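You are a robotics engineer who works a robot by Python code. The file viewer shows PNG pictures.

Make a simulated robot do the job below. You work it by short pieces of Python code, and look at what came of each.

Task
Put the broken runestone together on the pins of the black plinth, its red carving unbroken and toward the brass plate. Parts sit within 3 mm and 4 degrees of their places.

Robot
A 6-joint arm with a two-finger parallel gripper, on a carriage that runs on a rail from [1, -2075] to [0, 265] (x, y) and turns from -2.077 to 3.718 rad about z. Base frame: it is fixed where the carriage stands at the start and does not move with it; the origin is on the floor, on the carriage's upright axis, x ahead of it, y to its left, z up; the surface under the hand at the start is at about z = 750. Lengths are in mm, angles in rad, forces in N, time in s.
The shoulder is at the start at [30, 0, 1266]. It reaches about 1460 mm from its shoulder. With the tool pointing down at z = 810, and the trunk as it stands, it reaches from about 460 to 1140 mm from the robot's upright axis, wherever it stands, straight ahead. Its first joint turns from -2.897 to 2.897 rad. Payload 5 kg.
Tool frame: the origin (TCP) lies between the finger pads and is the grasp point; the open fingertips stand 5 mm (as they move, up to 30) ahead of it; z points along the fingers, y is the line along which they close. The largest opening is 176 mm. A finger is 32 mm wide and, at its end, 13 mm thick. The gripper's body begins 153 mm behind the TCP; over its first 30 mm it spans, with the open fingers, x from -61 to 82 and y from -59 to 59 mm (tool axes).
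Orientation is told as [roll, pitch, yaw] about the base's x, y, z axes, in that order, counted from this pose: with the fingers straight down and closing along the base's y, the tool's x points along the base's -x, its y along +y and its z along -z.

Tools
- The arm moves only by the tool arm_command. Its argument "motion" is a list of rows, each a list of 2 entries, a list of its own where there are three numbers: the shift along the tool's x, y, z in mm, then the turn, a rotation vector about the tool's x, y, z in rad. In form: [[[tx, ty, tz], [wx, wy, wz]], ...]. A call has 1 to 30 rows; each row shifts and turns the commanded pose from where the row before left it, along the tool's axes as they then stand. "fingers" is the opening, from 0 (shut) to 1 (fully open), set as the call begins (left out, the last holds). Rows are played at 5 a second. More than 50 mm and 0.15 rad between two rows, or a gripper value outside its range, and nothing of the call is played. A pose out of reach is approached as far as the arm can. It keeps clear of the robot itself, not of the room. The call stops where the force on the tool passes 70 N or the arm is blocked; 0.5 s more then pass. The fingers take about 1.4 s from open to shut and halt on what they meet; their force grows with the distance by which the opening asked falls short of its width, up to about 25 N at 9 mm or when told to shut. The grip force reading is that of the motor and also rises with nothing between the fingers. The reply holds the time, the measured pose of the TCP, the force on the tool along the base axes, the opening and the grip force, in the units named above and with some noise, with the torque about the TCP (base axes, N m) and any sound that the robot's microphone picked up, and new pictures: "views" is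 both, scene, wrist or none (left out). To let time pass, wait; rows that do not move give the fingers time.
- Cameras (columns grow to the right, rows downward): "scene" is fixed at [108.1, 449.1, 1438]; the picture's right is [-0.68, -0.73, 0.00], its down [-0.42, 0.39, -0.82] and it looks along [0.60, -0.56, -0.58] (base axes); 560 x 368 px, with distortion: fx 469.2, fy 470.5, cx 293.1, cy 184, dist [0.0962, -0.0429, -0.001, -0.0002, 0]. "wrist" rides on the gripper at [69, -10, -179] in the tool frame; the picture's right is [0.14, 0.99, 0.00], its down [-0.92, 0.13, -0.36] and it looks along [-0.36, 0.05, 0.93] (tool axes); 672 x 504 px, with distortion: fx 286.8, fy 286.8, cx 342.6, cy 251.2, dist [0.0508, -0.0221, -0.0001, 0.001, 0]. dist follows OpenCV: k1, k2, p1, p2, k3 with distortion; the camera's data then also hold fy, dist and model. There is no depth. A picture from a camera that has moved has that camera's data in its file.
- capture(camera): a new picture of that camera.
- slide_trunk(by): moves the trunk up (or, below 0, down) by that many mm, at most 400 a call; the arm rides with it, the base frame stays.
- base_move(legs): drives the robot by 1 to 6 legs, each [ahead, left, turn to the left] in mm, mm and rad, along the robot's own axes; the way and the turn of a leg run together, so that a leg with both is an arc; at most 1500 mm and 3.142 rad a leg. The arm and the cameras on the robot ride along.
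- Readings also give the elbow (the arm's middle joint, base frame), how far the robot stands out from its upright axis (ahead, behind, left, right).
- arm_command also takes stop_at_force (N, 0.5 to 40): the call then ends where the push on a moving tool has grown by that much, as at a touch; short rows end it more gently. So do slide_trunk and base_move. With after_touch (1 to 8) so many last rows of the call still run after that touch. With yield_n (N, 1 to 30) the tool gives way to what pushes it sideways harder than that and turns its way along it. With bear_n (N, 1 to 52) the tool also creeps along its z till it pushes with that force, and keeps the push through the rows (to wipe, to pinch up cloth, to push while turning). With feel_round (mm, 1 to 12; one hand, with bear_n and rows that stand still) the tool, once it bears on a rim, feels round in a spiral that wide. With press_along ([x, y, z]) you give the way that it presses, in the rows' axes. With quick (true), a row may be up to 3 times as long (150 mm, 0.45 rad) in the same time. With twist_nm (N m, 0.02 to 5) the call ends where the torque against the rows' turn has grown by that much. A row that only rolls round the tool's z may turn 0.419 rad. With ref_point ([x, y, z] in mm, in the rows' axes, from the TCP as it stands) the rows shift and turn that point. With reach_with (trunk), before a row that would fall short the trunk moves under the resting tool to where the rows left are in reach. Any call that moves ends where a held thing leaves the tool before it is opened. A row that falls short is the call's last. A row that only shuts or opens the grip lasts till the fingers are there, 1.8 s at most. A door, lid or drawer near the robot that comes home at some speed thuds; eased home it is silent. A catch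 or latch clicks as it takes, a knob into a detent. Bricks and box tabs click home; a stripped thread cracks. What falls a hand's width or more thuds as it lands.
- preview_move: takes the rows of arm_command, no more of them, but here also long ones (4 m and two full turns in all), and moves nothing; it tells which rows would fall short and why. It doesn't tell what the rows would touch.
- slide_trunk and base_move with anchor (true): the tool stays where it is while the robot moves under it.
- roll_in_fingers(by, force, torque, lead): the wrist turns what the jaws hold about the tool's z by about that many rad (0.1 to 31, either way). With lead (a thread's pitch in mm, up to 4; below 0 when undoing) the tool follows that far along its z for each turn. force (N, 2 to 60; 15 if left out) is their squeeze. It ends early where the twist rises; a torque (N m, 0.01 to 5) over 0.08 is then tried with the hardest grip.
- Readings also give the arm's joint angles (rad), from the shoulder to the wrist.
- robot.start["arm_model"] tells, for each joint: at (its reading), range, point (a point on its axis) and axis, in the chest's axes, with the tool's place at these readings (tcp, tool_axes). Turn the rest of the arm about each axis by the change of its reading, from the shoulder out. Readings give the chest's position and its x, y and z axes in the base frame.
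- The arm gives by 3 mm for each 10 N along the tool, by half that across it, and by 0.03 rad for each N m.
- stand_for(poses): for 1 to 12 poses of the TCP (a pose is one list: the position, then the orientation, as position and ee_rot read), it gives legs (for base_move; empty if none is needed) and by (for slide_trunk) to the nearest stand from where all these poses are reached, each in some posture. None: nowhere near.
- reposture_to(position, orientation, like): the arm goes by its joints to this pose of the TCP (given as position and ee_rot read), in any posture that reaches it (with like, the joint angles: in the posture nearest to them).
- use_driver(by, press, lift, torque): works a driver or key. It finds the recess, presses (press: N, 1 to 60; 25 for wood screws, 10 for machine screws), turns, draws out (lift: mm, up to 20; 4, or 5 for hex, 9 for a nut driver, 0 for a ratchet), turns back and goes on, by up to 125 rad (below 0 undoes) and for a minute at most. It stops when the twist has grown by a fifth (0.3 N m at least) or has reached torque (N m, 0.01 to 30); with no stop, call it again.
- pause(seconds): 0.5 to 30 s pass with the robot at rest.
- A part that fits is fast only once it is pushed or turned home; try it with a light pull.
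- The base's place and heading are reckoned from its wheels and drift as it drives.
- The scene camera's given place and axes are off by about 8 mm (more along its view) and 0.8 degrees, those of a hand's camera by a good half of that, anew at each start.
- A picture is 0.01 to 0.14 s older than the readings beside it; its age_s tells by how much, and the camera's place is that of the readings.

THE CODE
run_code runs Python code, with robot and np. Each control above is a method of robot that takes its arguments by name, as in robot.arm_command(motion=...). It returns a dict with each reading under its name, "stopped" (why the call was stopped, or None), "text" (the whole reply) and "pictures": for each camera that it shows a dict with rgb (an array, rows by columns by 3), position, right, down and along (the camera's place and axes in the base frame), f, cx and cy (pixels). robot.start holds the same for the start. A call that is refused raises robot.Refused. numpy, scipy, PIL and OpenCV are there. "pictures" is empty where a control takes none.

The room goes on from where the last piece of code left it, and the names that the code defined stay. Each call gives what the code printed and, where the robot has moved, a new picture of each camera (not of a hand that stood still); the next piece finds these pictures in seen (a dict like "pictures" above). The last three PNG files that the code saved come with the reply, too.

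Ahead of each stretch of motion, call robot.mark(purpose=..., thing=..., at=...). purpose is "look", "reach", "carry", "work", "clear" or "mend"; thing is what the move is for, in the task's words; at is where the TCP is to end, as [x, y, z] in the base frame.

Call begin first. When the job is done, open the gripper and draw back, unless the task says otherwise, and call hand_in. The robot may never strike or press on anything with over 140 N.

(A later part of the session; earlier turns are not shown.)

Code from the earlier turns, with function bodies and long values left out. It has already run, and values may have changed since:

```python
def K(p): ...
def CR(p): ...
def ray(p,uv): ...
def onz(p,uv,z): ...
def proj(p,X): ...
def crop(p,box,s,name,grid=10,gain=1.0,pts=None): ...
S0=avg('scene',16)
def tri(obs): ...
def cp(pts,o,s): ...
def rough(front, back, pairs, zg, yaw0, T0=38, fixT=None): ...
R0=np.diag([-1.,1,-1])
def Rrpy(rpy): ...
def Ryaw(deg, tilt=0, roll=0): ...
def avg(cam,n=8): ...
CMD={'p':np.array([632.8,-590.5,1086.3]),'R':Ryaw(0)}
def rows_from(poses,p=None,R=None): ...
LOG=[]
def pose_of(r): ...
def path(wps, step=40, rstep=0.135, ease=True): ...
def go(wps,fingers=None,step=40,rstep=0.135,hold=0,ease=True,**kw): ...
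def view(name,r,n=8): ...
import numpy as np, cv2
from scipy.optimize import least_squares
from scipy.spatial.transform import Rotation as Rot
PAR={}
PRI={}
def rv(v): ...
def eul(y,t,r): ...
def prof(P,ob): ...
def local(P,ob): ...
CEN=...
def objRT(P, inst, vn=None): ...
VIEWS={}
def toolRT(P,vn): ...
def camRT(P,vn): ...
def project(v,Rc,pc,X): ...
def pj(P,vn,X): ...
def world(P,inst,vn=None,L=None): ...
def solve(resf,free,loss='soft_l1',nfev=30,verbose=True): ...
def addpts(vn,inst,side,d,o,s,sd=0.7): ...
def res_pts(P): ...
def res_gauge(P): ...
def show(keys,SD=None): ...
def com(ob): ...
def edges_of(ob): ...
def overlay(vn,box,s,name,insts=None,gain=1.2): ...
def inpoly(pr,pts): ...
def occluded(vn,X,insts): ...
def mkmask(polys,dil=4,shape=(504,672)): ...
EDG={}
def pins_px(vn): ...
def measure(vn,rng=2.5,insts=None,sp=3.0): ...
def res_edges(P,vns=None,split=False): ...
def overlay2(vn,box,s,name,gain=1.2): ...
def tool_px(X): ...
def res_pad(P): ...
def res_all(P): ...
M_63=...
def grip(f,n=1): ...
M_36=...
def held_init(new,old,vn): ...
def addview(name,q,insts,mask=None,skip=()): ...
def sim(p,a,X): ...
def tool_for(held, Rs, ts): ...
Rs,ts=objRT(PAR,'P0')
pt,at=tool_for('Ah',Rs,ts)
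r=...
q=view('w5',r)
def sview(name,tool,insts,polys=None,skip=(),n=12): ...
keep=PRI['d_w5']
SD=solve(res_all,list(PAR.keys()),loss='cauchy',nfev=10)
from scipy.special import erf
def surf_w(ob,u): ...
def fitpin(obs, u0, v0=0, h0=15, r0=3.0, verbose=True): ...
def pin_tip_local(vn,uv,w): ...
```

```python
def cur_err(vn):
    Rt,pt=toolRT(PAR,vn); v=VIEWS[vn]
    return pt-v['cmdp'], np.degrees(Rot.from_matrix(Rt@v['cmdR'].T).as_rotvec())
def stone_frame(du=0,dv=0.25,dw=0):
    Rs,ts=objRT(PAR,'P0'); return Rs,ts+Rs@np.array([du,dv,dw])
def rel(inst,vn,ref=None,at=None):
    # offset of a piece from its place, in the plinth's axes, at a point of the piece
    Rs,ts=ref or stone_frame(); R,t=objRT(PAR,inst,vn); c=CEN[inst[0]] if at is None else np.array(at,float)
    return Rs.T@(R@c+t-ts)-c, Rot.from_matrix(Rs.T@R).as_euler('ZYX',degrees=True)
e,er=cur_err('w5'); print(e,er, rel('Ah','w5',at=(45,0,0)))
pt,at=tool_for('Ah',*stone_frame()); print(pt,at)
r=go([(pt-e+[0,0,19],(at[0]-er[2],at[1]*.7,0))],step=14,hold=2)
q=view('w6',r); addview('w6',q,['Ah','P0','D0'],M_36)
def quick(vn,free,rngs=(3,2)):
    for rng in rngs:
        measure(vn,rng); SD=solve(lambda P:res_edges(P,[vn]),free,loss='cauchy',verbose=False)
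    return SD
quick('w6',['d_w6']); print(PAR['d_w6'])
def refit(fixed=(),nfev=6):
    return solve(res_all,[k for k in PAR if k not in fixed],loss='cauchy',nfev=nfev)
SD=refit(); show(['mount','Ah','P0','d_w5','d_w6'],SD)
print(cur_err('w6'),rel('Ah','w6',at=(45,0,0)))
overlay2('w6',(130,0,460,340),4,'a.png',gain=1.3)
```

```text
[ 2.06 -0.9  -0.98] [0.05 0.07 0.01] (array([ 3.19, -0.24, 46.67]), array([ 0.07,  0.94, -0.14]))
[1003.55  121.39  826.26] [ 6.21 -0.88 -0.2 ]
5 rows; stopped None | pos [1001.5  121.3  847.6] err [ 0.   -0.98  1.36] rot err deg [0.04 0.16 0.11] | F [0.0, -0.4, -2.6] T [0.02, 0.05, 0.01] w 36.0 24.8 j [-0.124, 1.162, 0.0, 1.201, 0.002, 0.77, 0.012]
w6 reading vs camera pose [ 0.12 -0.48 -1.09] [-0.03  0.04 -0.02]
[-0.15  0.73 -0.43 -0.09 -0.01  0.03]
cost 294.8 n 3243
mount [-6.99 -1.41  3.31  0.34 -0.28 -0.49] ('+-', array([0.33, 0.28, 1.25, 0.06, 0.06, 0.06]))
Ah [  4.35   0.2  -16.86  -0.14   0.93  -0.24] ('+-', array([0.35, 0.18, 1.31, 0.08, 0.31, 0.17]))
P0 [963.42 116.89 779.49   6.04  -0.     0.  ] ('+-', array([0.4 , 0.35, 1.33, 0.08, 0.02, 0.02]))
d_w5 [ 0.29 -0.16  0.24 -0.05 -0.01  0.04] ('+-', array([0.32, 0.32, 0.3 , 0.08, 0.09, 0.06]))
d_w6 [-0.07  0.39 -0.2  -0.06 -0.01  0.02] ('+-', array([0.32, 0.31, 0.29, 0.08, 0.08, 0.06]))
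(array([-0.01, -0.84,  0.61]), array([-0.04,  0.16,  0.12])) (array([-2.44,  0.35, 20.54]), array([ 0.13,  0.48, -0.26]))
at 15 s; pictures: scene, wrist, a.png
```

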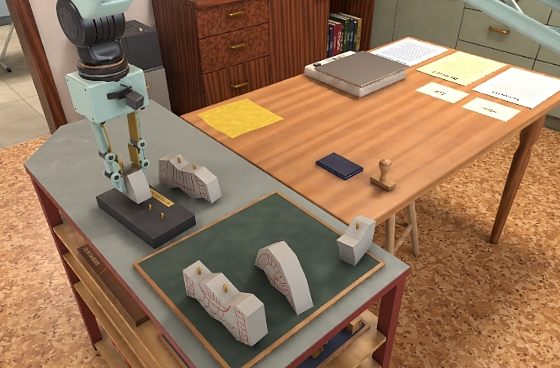

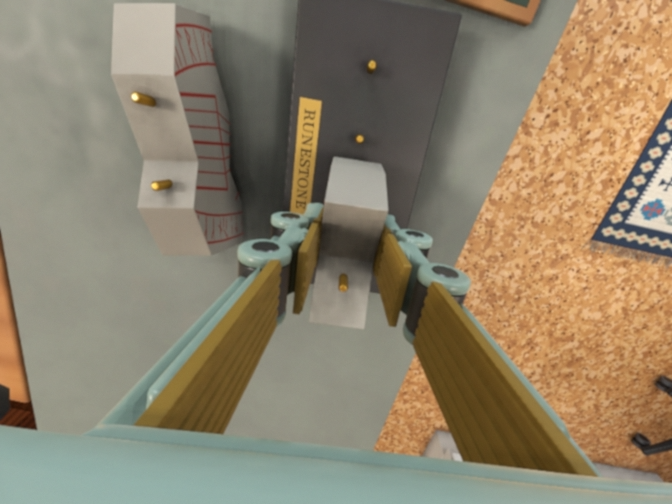

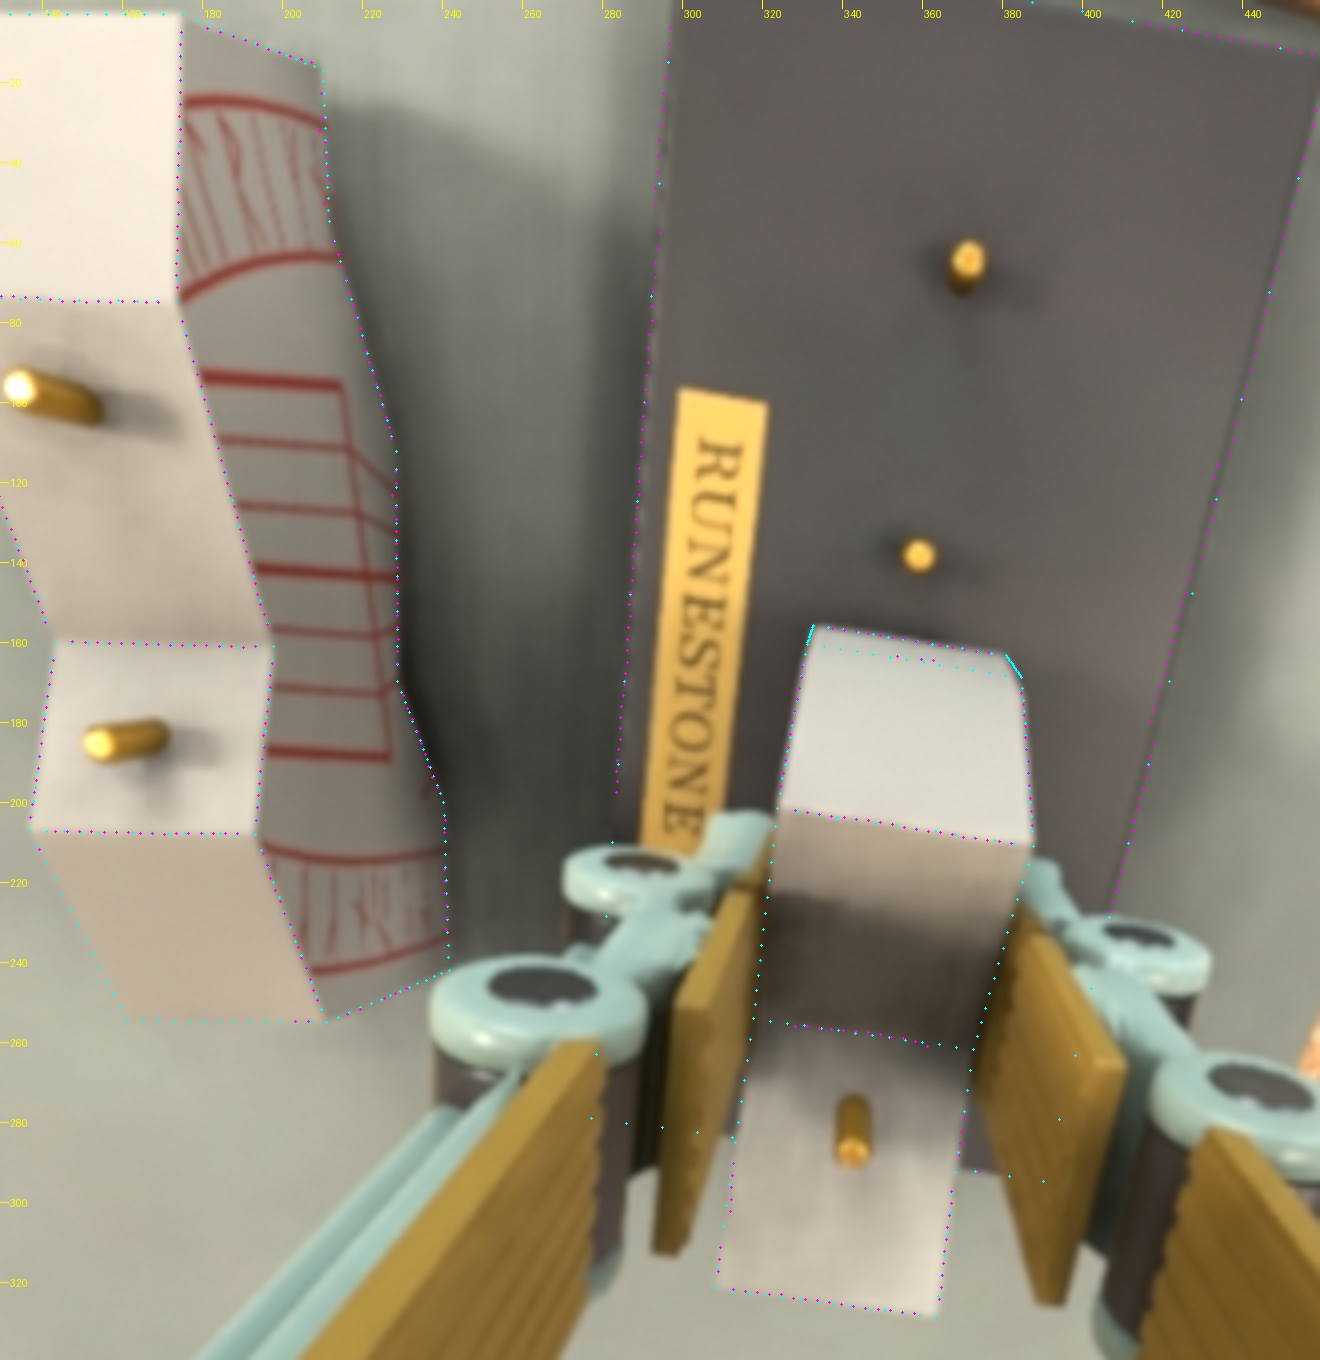

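```python
def seat(shift,down,first=4.0,rowlen=2.2,da=(0,0,0),force=6):
    Rs,_=stone_frame(); p0=CMD['p'].copy(); a1=CMD['a']+np.array(da); s=Rs@np.array([shift[0],shift[1],0.])
    ps=[(p0+s*.7-[0,0,first/2],CMD['a']+.7*np.array(da)),(p0+s-[0,0,first],a1)] if first>0 else []
    n=int(np.ceil((down-first)/rowlen)); ps+=[(p0+s-[0,0,first+(down-first)*(i+1)/n],a1) for i in range(n)]
    r=robot.arm_command(motion=rows_from([(p,Ryaw(*a)) for p,a in ps]),stop_at_force=force); LOG.append(r)
    CMD['p']=ps[-1][0].copy(); CMD['a']=a1; CMD['R']=Ryaw(*a1)
    print(r['text']); print('nominal end',CMD['p']); return r
r=seat((1.8,-0.3),23.5,da=(-0.1,-0.2,0))
q=view('w7',r); addview('w7',q,['Ah','P0','D0'],M_36)
quick('w7',['d_w7']); print(PAR['d_w7'],cur_err('w7'),rel('Ah','w7',at=(45,0,0)))
s7=sview('s7','w7',['Ah','P0','D0'],skip=('D0',))
overlay2('w7',(200,0,480,340),4,'a.png',gain=1.3); overlay2('s7',(85,130,230,255),9,'b.png',gain=1.3)
```

```text
time_s: 17.3
position: [1003.5, 122.0, 829.2]
ee_rot: [-0.001, -0.016, 0.108]
wrist_force: [1.8, -2.5, -2.9]
ft_torque: [-0.06, -0.06, -0.02]
gripper_width: 36.0
gripper_force: 24.4
joint angles: [-0.126, 1.182, 0.0, 1.197, -0.003, 0.749, 0.019]
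elbow: [643.5, 77.2, 1472.7]
joints allow a turn about the tool's z of: [2.967, -2.967]
trunk travel left (down, up): [-233.0, 117.0]
robot x, y, heading: [0.2, 1.2, 0.003]
stands out: [1063.0, 247.0, 495.0, 2305.0]
chest position: [0.6, -0.3, 1266.0]
chest axes: [[1.0, -0.0001, -0.0002], [0.0001, 1.0, 0.0001], [0.0002, -0.0001, 1.0]]
stopped in row 11: the force on the tool changed by as much as was asked; the commanded pose now lies on the row's line, as far along as the tool got
nominal end [1003.32  122.18  822.74]
w7 reading vs camera pose [-0.56  0.9   1.87] [-0.02  0.03 -0.11]
[-0.25 -0.74 -1.24 -0.17  0.04 -0.02] (array([-0.35, -0.46,  6.16]), array([-0.23, -0.05,  0.02])) (array([-0.61,  0.27,  2.61]), array([-0.07,  0.09, -0.48]))
at 17 s; pictures: scene, wrist, a.png, b.png
```

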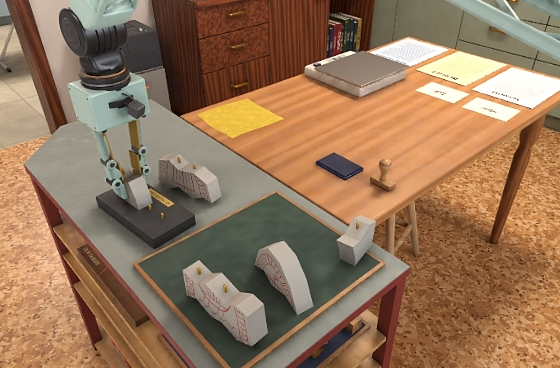

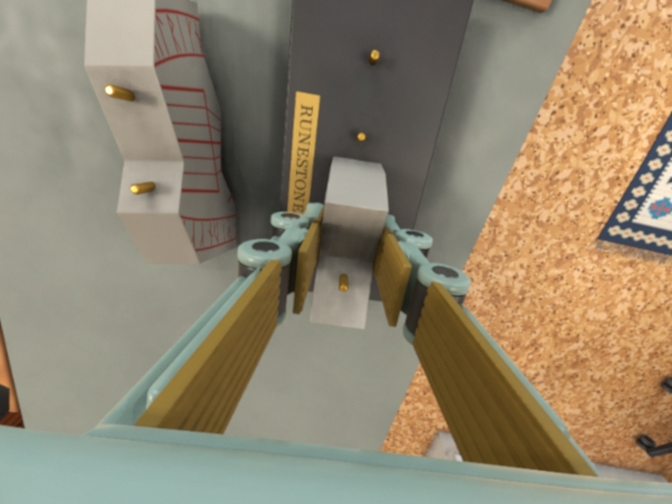

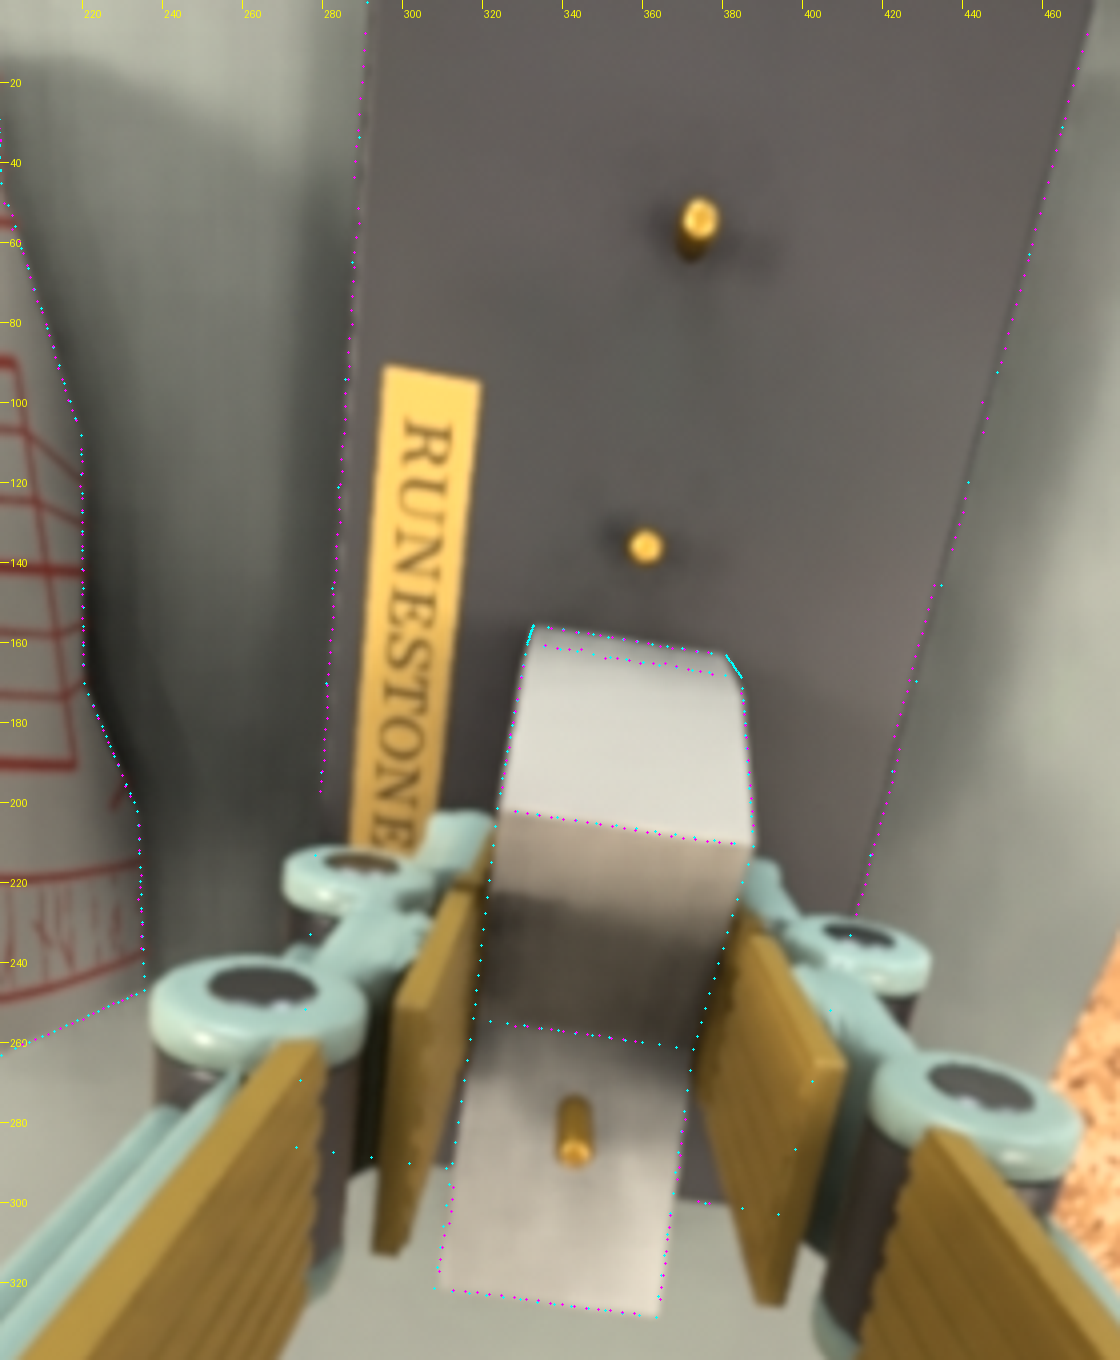

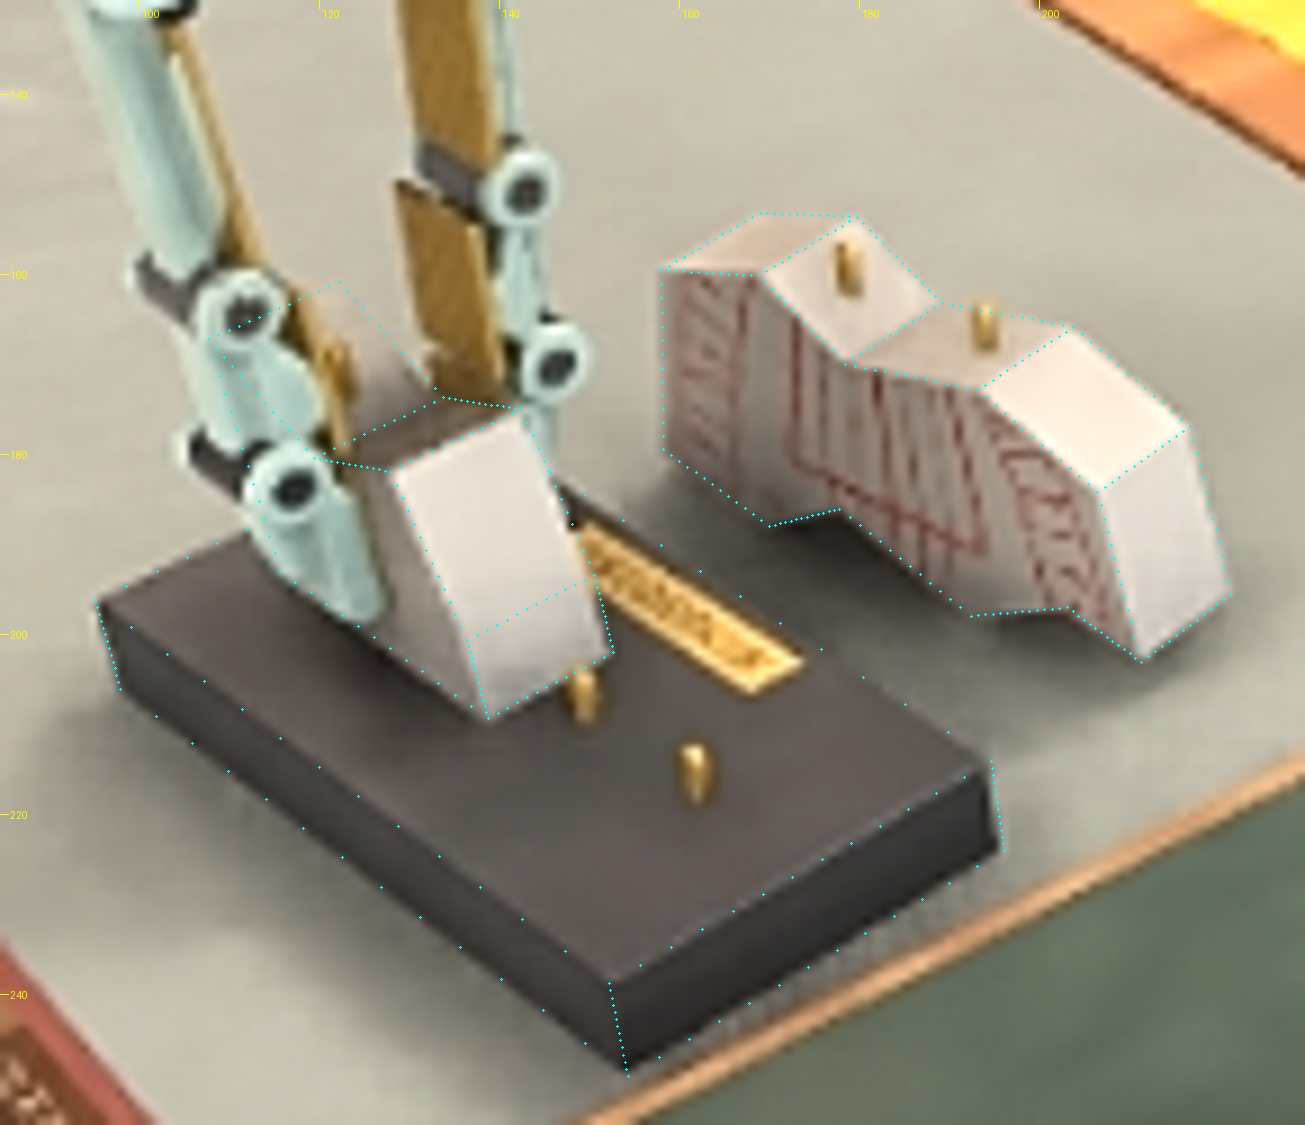

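```python
def press(n=8,rows=5):
    r=robot.arm_command(motion=[[[0,0,0],[0,0,0]]]*rows,bear_n=n); LOG.append(r); print(r['text']); return r
robot.mark(purpose='work',thing='right foot piece, pressed home on the pins',at=[1003,122,826])
r=press(8)
q=view('w8',r); addview('w8',q,['Ah','P0','D0'],M_36)
quick('w8',['d_w8']); print(PAR['d_w8'],toolRT(PAR,'w8')[1],rel('Ah','w8',at=(45,0,0)))
PAR['Ah2']=PAR['Ah'].copy(); PRI['Ah2']=(PAR['Ah'].copy(),np.array([3,1,3,1,2,1.])); q['insts']=['Ah2','P0','D0']
quick('w8',['Ah2']); print(PAR['Ah'],PAR['Ah2'],rel('Ah2','w8',at=(45,0,0)))
s8=sview('s8','w8',['Ah2','P0','D0'],skip=('D0',))
overlay2('s8',(85,130,230,255),9,'b.png',gain=1.3)
```

```text
time_s: 18.5
position: [1003.2, 122.5, 828.8]
ee_rot: [0.005, -0.013, 0.106]
wrist_force: [5.1, -1.2, 5.6]
mean force: [3.73, -2.05, 4.7]
ft_torque: [0.04, 0.11, -0.02]
gripper_width: 36.0
gripper_force: 24.0
joint angles: [-0.124, 1.185, 0.0, 1.19, 0.003, 0.754, 0.014]
elbow: [645.3, 75.0, 1469.8]
joints allow a turn about the tool's z of: [2.967, -2.967]
trunk travel left (down, up): [-233.0, 117.0]
robot x, y, heading: [0.2, 1.2, 0.003]
stands out: [1064.0, 247.0, 495.0, 2305.0]
chest position: [0.3, -0.3, 1266.0]
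chest axes: [[1.0, 0.0001, 0.0001], [-0.0001, 1.0, 0.0001], [-0.0001, -0.0001, 1.0]]
w8 reading vs camera pose [-0.39 -0.23  0.25] [-0.18  0.05  0.12]
[ 0.2  -0.83 -0.84 -0.2   0.07 -0.05] [1003.21  121.55  828.08] (array([-0.57,  0.28,  1.78]), array([-0.09,  0.31, -0.23]))
[  4.35   0.2  -16.86  -0.14   0.93  -0.24] [  4.51   0.3  -17.06   0.02   1.56  -0.43] (array([-0.75,  0.28,  1.58]), array([ 0.07,  0.94, -0.43]))
at 19 s; pictures: scene, wrist, b.png
```

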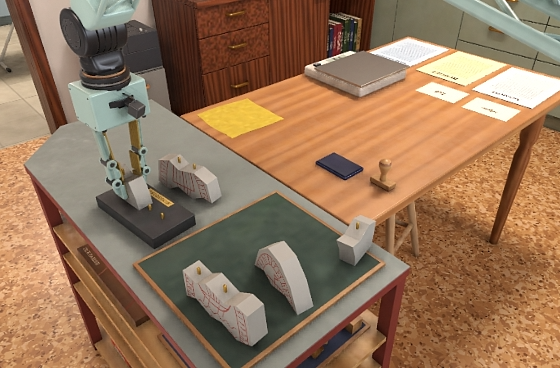

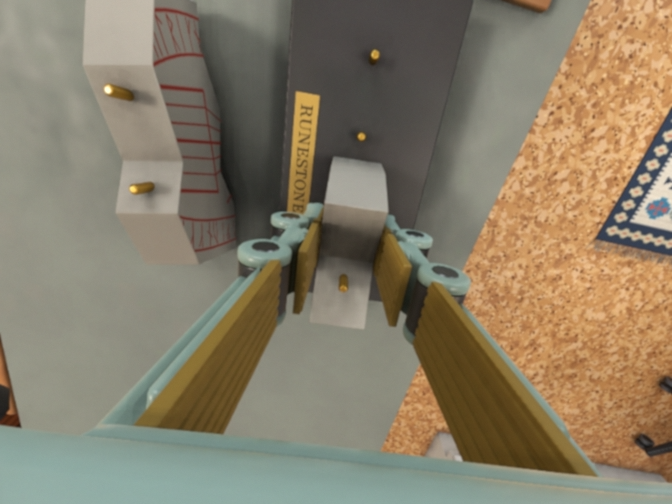

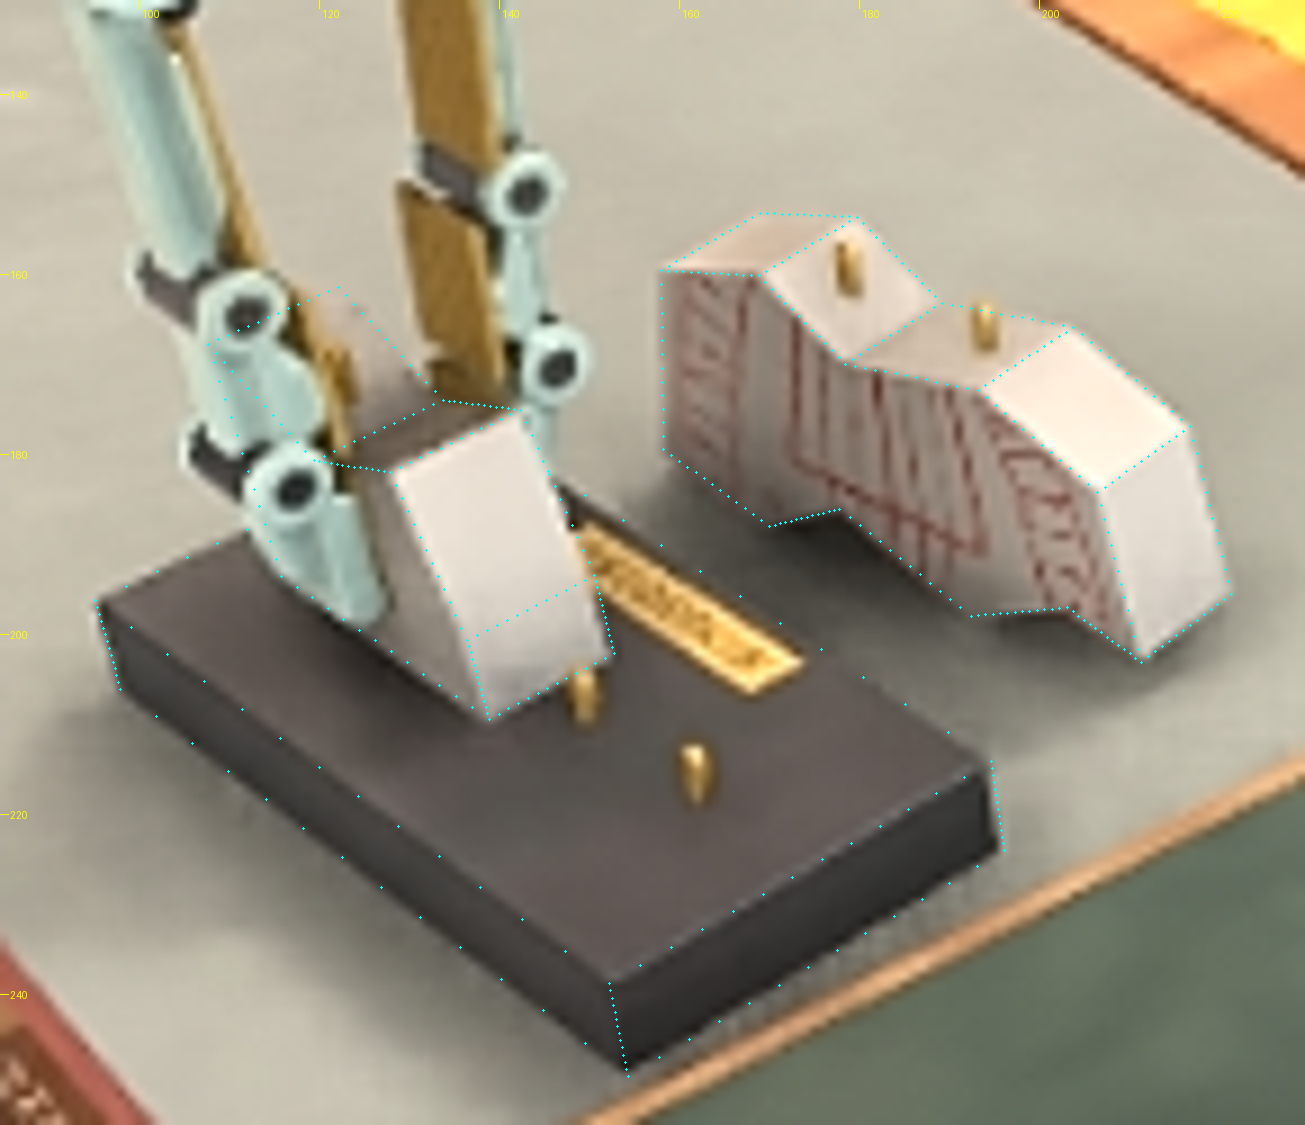

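```python
r=press(20,4)
q=view('w9',r); PAR['Ah3']=PAR['Ah2'].copy(); PRI['Ah3']=PRI['Ah2']; addview('w9',q,['Ah3','P0','D0'],M_36)
quick('w9',['d_w9','Ah3']); print(PAR['d_w9'],toolRT(PAR,'w9')[1],PAR['Ah3'],rel('Ah3','w9',at=(45,0,0)))
s9=sview('s9','w9',['Ah3','P0','D0'],skip=('D0',))
def shift(a,b,sl):
    A=cv2.cvtColor(a['rgb'].astype(np.float32),cv2.COLOR_RGB2GRAY)[sl]; B=cv2.cvtColor(b['rgb'].astype(np.float32),cv2.COLOR_RGB2GRAY)[sl]
    W=np.eye(2,3,dtype=np.float32); cc,W=cv2.findTransformECC(A.copy(),B.copy(),W,cv2.MOTION_TRANSLATION,(3,100,1e-6),None,1); return W[:,2],round(cc,3)
print('A in scene 7->8',shift(s7,s8,np.s_[190:213,132:156]),'8->9',shift(s8,s9,np.s_[190:213,132:156]))
print('plinth 0->9',shift(S0,s9,np.s_[212:252,140:198]))
```

```text
time_s: 19.5
position: [1003.2, 122.5, 828.6]
ee_rot: [0.002, -0.014, 0.106]
wrist_force: [-1.0, -3.0, 17.3]
mean force: [0.58, -2.52, 14.94]
ft_torque: [0.04, 0.16, -0.01]
gripper_width: 36.0
gripper_force: 25.2
joint angles: [-0.124, 1.185, 0.0, 1.19, 0.002, 0.754, 0.016]
elbow: [644.0, 78.7, 1469.0]
joints allow a turn about the tool's z of: [2.967, -2.967]
trunk travel left (down, up): [-233.0, 117.0]
robot x, y, heading: [0.2, 1.2, 0.003]
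stands out: [1064.0, 247.0, 495.0, 2305.0]
chest position: [-1.4, -0.2, 1265.5]
chest axes: [[1.0, -0.0001, 0.0007], [0.0001, 1.0, 0.0002], [-0.0007, -0.0002, 1.0]]
w9 reading vs camera pose [-0.42 -0.22  0.23] [-0.07  0.04  0.11]
[ 0.2  -0.8  -0.83 -0.15  0.04 -0.05] [1003.18  121.59  827.88] [  4.54   0.28 -17.01   0.05   1.83  -0.35] (array([-0.79,  0.29,  1.44]), array([ 0.09,  1.11, -0.42]))
A in scene 7->8 (array([0.05, 0.09], dtype=float32), 0.998) 8->9 (array([-0.02,  0.01], dtype=float32), 1.0)
plinth 0->9 (array([-0.15,  0.05], dtype=float32), 0.987)
at 20 s; pictures: scene, wrist
```

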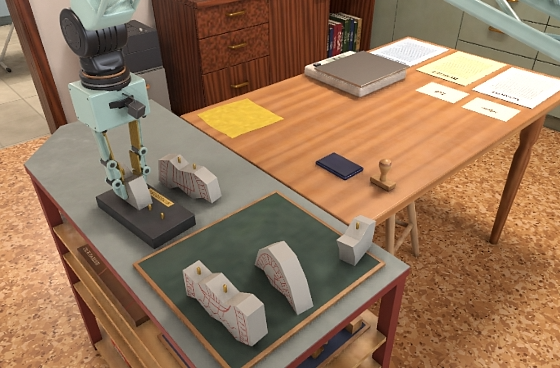

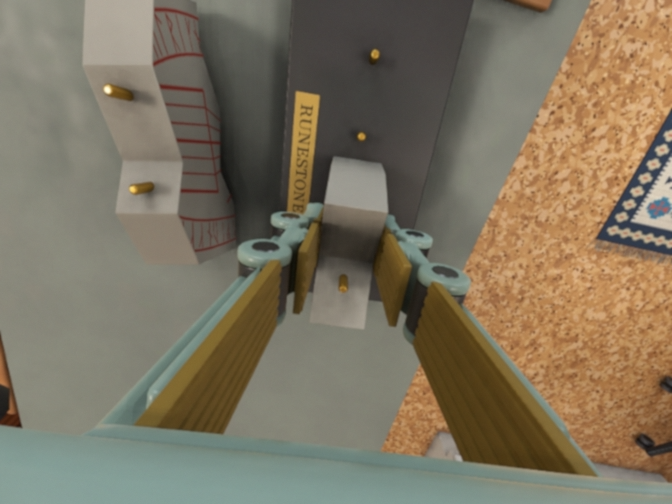

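```python
def release_and_go(wps,relief=4.0,f=0.38,**kw):
    # open, ease the push off, wait for the pads to clear, then travel
    p0=CMD['p']+[0,0,relief]; pre=[(p0,CMD['a'].copy()),(p0,CMD['a'].copy()),(p0,CMD['a'].copy())]
    old=dict(CMD); CMD['p']=p0; ps=path(wps,**kw); CMD.update(old)
    rows=rows_from([(p,Ryaw(*a)) for p,a in pre+ps])+[[[0,0,0],[0,0,0]]]
    r=robot.arm_command(motion=rows,fingers=f); LOG.append(r)
    CMD['p']=ps[-1][0].copy();CMD['a']=ps[-1][1].copy();CMD['R']=Ryaw(*CMD['a']); p,R=pose_of(r)
    print(len(rows),'rows; stopped',r['stopped'],'| pos',p,'err',p-CMD['p'],'rot err deg',np.degrees(Rot.from_matrix(R@CMD['R'].T).as_rotvec()),'| F',r['wrist_force'],'w',r['gripper_width'],'j',r['joint angles'])
    return r
CMD['p']=np.array([1003.3,122.2,828.4-5.0])
gB=world(PAR,'B0',L=[(-46,0,47)])[0]; print(gB,CMD['a'])
robot.mark(purpose='clear',thing='right foot piece, then on to the left foot piece',at=[1003,122,900])
a0=CMD['a'].copy(); p0=CMD['p'].copy()
r=release_and_go([(p0+[0,0,70],a0)],step=36)
```

```text
[ 556.47 -142.22  806.41] [ 6.09 -0.81  0.  ]
7 rows; stopped None | pos [1002.3  121.1  888.4] err [-1.  -1.1 -5. ] rot err deg [ 0.11  0.02 -0.02] | F [0.5, 0.1, -0.1] w 67.0 j [-0.124, 1.114, 0.0, 1.216, 0.002, 0.798, 0.016]
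at 21 s; pictures: scene, wrist
```

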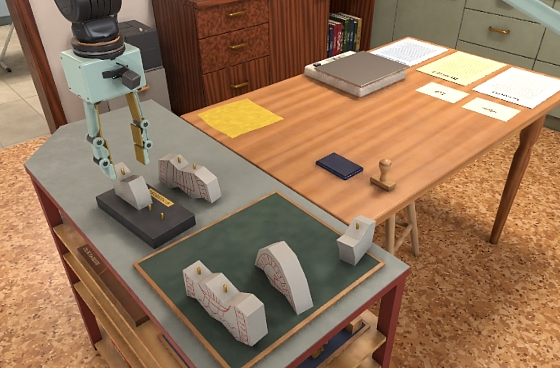

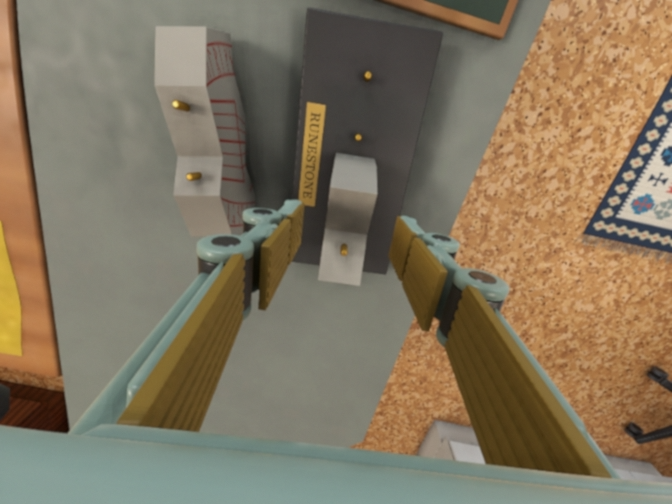

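```python
CMD['p']=CMD['p']+[0,0,-5.0]
M_67=cv2.dilate(M_63.astype(np.uint8),np.ones((1,9),np.uint8))>0
def placed_init(name,du=0,dv=0.25,dw=1.5):
    Rs,ts=stone_frame(du,dv,dw); PAR[name]=np.r_[Rs@CEN[name[0]]+ts,PAR['P0'][3],0,0]; PRI[name]=(PAR[name].copy(),np.array([3,3,3,1.5,1.,1.]))
placed_init('A1',-0.7); PRI['A1'][1][4:]=0.05; PRI['A0']=(np.r_[PRI['A0'][0][:4],0,0],np.r_[PRI['A0'][1][:4],.05,.05]); PRI['B0']=(np.r_[PRI['B0'][0][:4],0,0],np.r_[PRI['B0'][1][:4],.05,.05])
for k in('C0','D0','E0'): PRI[k][1][5]=0.05
q=view('w10',r); addview('w10',q,['A1','P0','D0'],M_67)
for k in('w7','w8','w9'): EDG.pop(k,None)
quick('w10',['d_w10']); measure('w10',2)
FIX=['Ah2','Ah3','d_w7','d_w8','d_w9']
SD=refit(FIX); show(['mount','A0','A1','Ah','B0','C0','D0','E0','P0','Pdim','d_w10'],SD); print(rel('A1',None,at=(45,0,0)))
gB=world(PAR,'B0',L=[(-46,0,47)])[0]
robot.mark(purpose='reach',thing='left foot piece of the runestone',at=gB.round().tolist())
r=go([((965,95,925),(14,0,0)),((760,-40,945),(60,0,0)),((585,-130,915),(98,0,0)),((gB[0],gB[1],882),(PAR['B0'][3],0,0))],hold=1,step=45)
q=view('w11',r); addview('w11',q,['B0','C0','E0'],M_67)
quick('w11',['d_w11'],(4,2)); print(PAR['d_w11'],cur_err('w11'))
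overlay2('w11',(0,0,672,504),2,'a.png',gain=1.3)
```

```text
w10 reading vs camera pose [ 0.28  0.21 -0.59] [0.01 0.08 0.02]
cost 345.0 n 3728
mount [-6.95 -1.32  3.25  0.36 -0.27 -0.49] ('+-', array([0.31, 0.26, 1.15, 0.05, 0.06, 0.05]))
A0 [ 726.48 -199.83  782.06  153.43   -0.01   -0.01] ('+-', array([0.31, 0.26, 1.2 , 0.08, 0.05, 0.05]))
A1 [1008.45  122.52  810.89    6.16    0.02    0.  ] ('+-', array([0.42, 0.31, 1.26, 0.13, 0.05, 0.05]))
Ah [  4.29   0.21 -16.58  -0.16   0.69  -0.26] ('+-', array([0.33, 0.18, 1.19, 0.08, 0.15, 0.17]))
B0 [ 556.27 -141.35  789.44  103.83   -0.01    0.03] ('+-', array([0.38, 0.44, 1.22, 0.11, 0.05, 0.05]))
C0 [601.89 156.5  799.03 184.13  -3.24   0.  ] ('+-', array([0.54, 0.5 , 1.27, 0.13, 0.21, 0.05]))
D0 [974.82  -7.8  799.2  194.51   3.15   0.01] ('+-', array([0.68, 0.3 , 1.35, 0.07, 0.36, 0.04]))
E0 [589.08  31.1  808.58 171.86  -1.67  -0.  ] ('+-', array([0.97, 0.44, 1.39, 0.15, 0.41, 0.05]))
P0 [963.49 117.08 779.42   6.1   -0.     0.01] ('+-', array([0.33, 0.3 , 1.22, 0.07, 0.02, 0.02]))
Pdim [219.31 109.75  28.4 ] ('+-', array([0.34, 0.16, 0.26]))
d_w10 [-0.32 -0.2  -0.22 -0.05 -0.02  0.02] ('+-', array([0.28, 0.27, 0.27, 0.07, 0.08, 0.06]))
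(array([0.27, 0.39, 1.47]), array([ 0.06,  0.02, -0.01]))
16 rows; stopped None | pos [ 554.9 -144.1  882. ] err [-1.62 -1.78  0.  ] rot err deg [ 0.06  0.01 -0.07] | F [0.6, -0.3, -0.2] T [0.04, 0.07, 0.01] w 67.0 0.0 j [0.265, 0.799, 0.0, 2.339, -0.065, 0.002, -2.014]
w11 reading vs camera pose [0.36 0.87 1.82] [-0.1  -0.08  0.  ]
[-0.37  0.79 -0.27 -0.    0.03  0.01] (array([-1.81, -0.55,  0.65]), array([ 0.  ,  0.  , -0.06]))
at 25 s; pictures: scene, wrist, a.png
```

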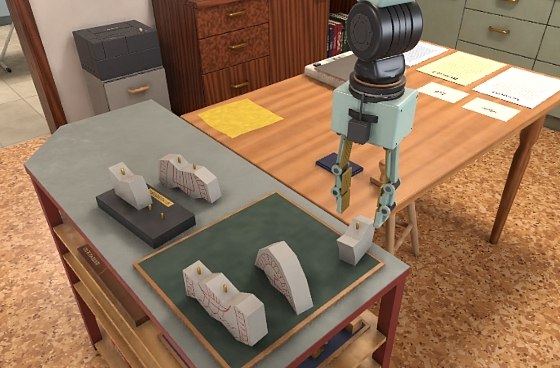

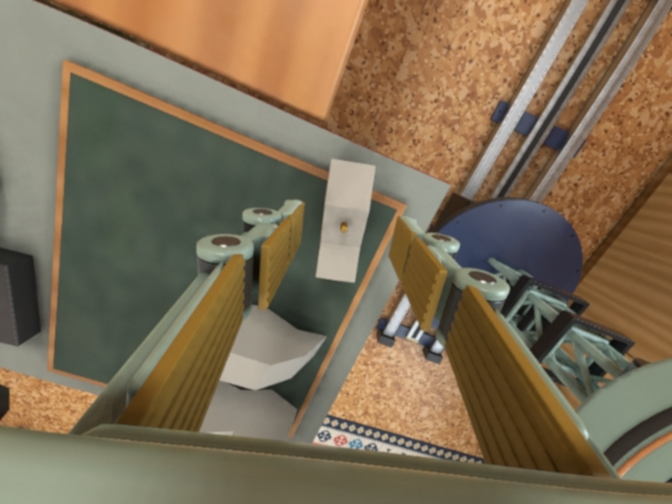

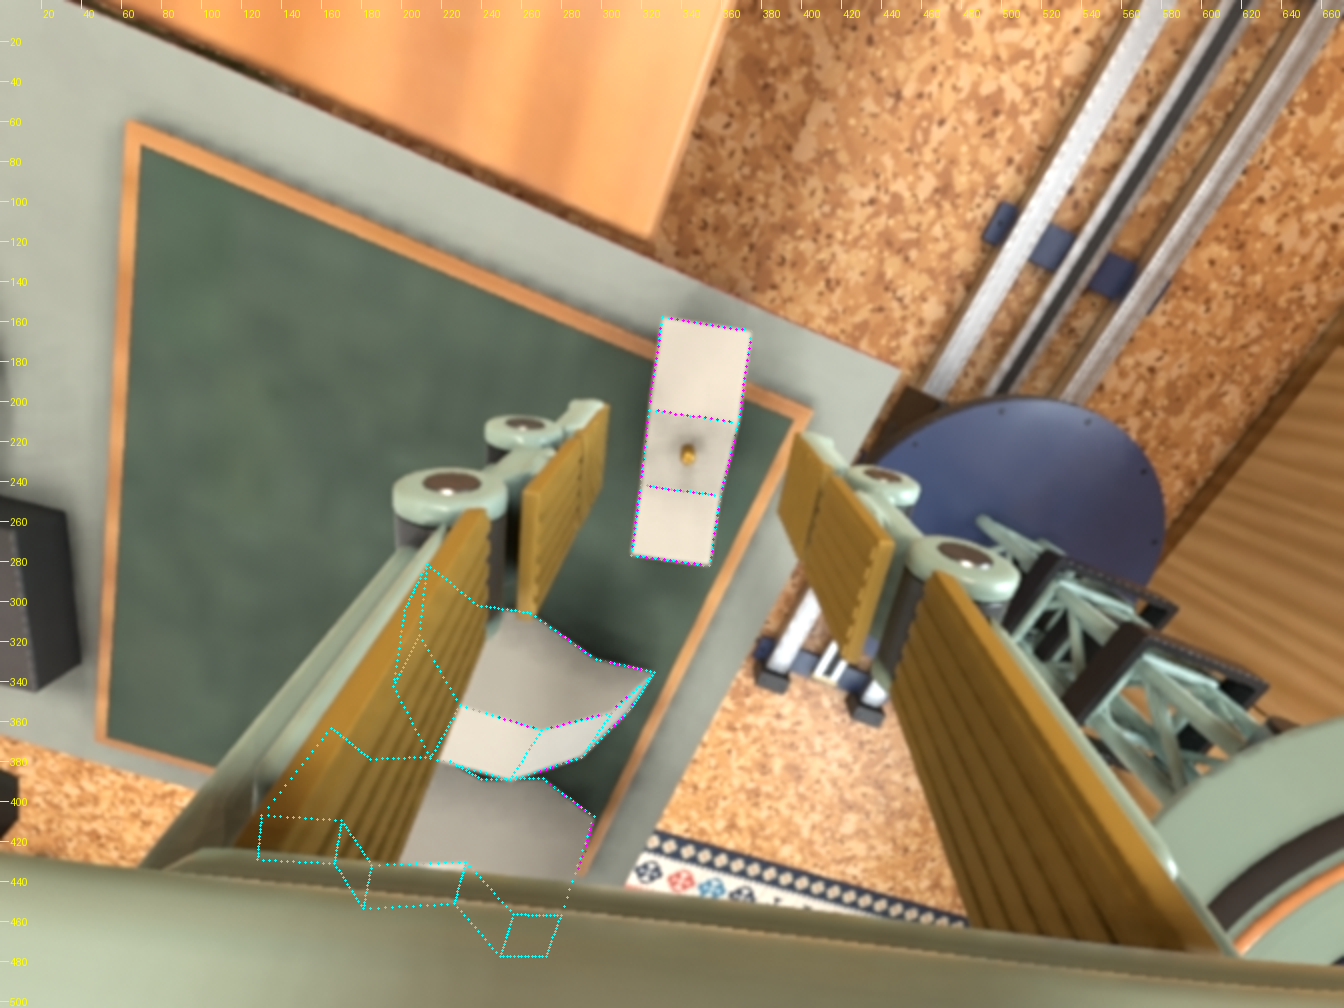

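```python
r=go([(gB+[1.2,0.8,0],(PAR['B0'][3],0,0))],step=24,hold=1)
q=view('w12',r); addview('w12',q,['B0','C0','E0'],M_67)
quick('w12',['d_w12'],(4,2)); Rt,pt=toolRT(PAR,'w12'); R,t=objRT(PAR,'B0'); loc=R.T@(pt-t); print('TCP in piece',loc,cur_err('w12'))
if abs(loc[1])<2.5 and r['stopped'] is None:
    r=grip(0.0); q=view('w13',r); addview('w13',q,['Bh','C0','E0'],M_36); held_init('Bh','B0','w13')
    quick('w13',['d_w13','Bh']); print(PAR['Bh'],PAR['d_w13'])
    overlay2('w13',(200,100,500,440),3.5,'a.png',gain=1.3)
```

```text
6 rows; stopped None | pos [ 555.1 -143.   806.2] err [-2.62 -1.48 -0.24] rot err deg [-0.08  0.1  -0.18] | F [0.2, 0.2, 0.4] T [-0.01, -0.04, -0.01] w 67.0 0.1 j [0.264, 0.941, 0.0, 2.311, 0.017, -0.108, -2.091]
w12 reading vs camera pose [0.49 0.18 1.16] [0.06 0.09 0.02]
TCP in piece [-45.46   1.47  47.46] (array([-2.75, -0.63,  0.47]), array([-0.12,  0.15, -0.02]))
stopped None pos [ 555.6 -143.4  806.3] err [-2.12 -1.88 -0.14] rot err [-0.08  0.1  -0.18] F [-0.3, -0.1, 0.9] T [0.02, -0.01, -0.05] w 35.9 24.3
w13 reading vs camera pose [0.36 0.25 1.08] [0.02 0.03 0.04]
Bh from the rest pose [  1.77  -0.97 -17.4 ] 0.16321031202679182 -0.05122852151712119 -0.0994244965119023
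[  0.71   0.56 -17.79  -0.08  -0.47  -0.05] [-0.58  0.04  0.25  0.02  0.02  0.09]
at 28 s; pictures: scene, wrist, a.png
```

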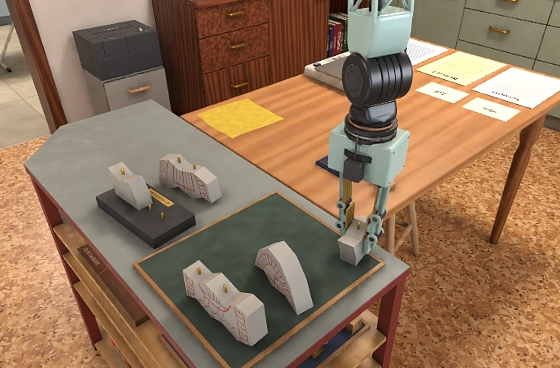

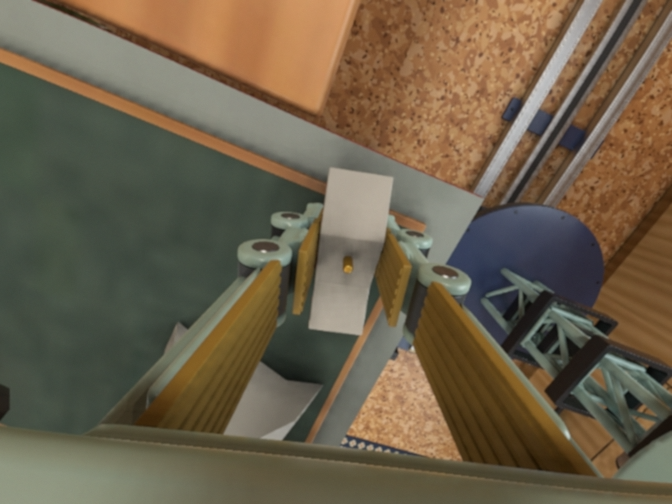

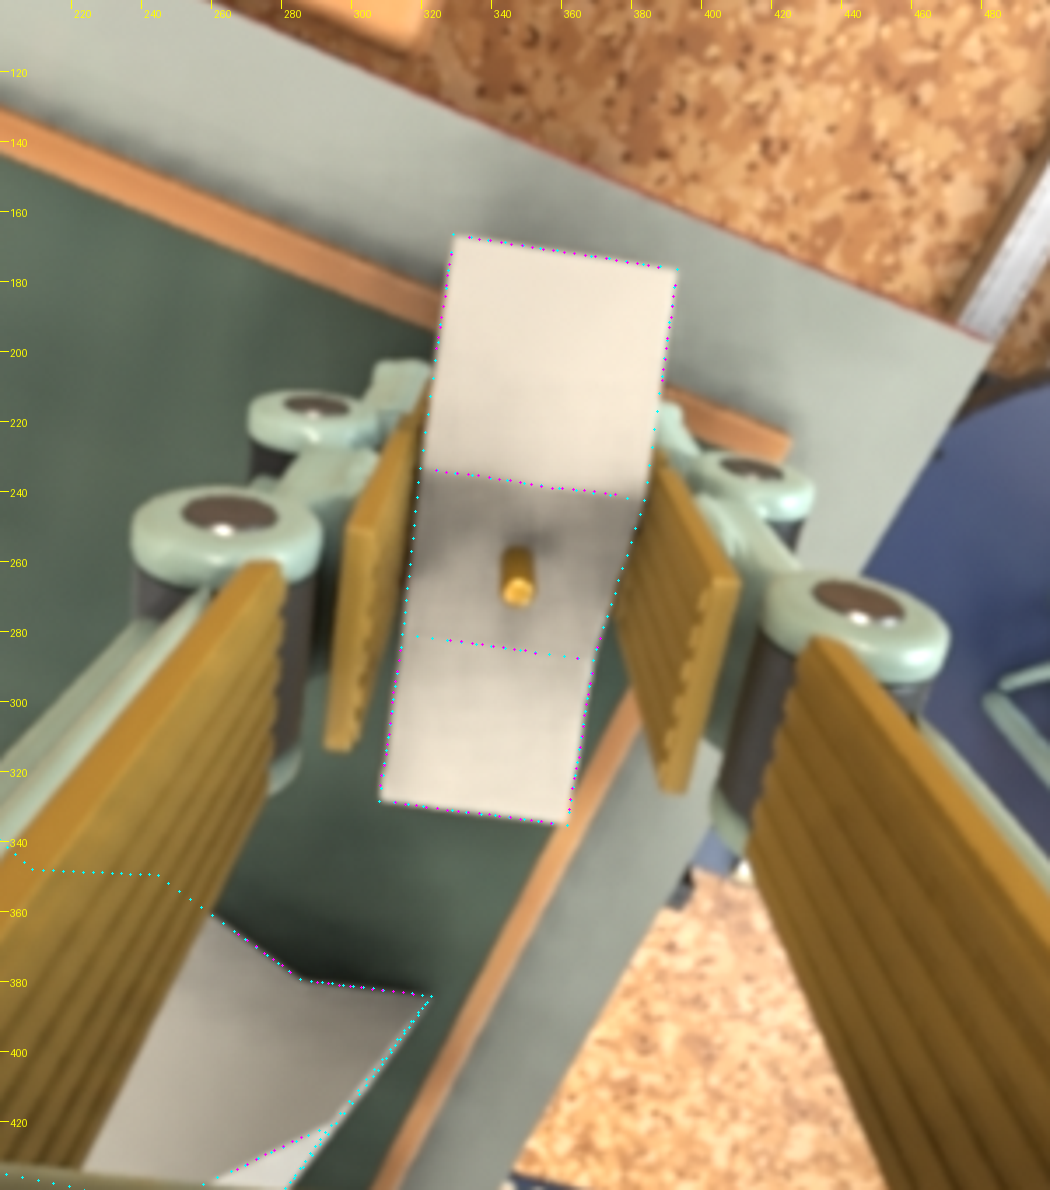

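```python
PRI['Bh']=(np.array([0.46,0.2,-17.46,0,-0.05,0]),np.array([1,.5,1,.25,.5,.25]))
quick('w13',['d_w13','Bh']); print(PAR['Bh'])
SF=lambda du=0,dv=0,dw=0: stone_frame(0.15+du,0.35+dv,1.5+dw)
pt,at=tool_for('Bh',*SF()); print(pt,at)
robot.mark(purpose='carry',thing='left foot piece to the pins of the plinth',at=pt.round().tolist())
CMD['p']=CMD['p']+[-1,-1,0]   # the commanded pose sits about a millimetre off my book-keeping
p0=CMD['p'].copy(); hov=pt+[-2.5,-0.2,23]
r=go([(p0+[0,0,55],(103,0,0)),((610,-115,930),(88,0,0)),((780,15,945),(42,0,0)),((890,100,920),(11,0,0)),(hov+[-3,-1,28],(at[0],0,0)),(hov,(at[0],0,0))],hold=2)
q=view('w14',r); addview('w14',q,['Bh','A1','P0','D0'],M_36)
quick('w14',['d_w14'],(4,2)); print(PAR['d_w14'],cur_err('w14'),rel('Bh','w14',SF(),at=(-45,0,0)))
s14=sview('s14','w14',['Bh','A1','P0','D0'],skip=('D0',))
overlay2('w14',(120,0,520,420),3,'a.png',gain=1.3); overlay2('s14',(85,130,230,255),9,'b.png',gain=1.3)
```

```text
[  0.67   0.57 -17.74  -0.08  -0.42  -0.03]
[918.37 112.02 828.66] [ 6.18  0.42 -0.03]
19 rows; stopped None | pos [916.7 113.7 854.7] err [0.83 1.88 3.04] rot err deg [0.11 0.07 0.13] | F [0.9, -0.2, -3.3] T [0.0, 0.03, 0.01] w 35.9 24.8 j [-0.126, 1.056, 0.0, 1.478, 0.005, 0.609, 0.012]
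w14 reading vs camera pose [-0.3  -0.74 -0.35] [-0.07 -0.02 -0.14]
[-0.91 -0.17 -1.2   0.09 -0.15  0.11] (array([-0.23,  1.34,  1.66]), array([ 0.17, -0.09,  0.17])) (array([-2.16,  1.54, 24.67]), array([ 0.17, -0.52,  0.12]))
at 32 s; pictures: scene, wrist, a.png, b.png
```

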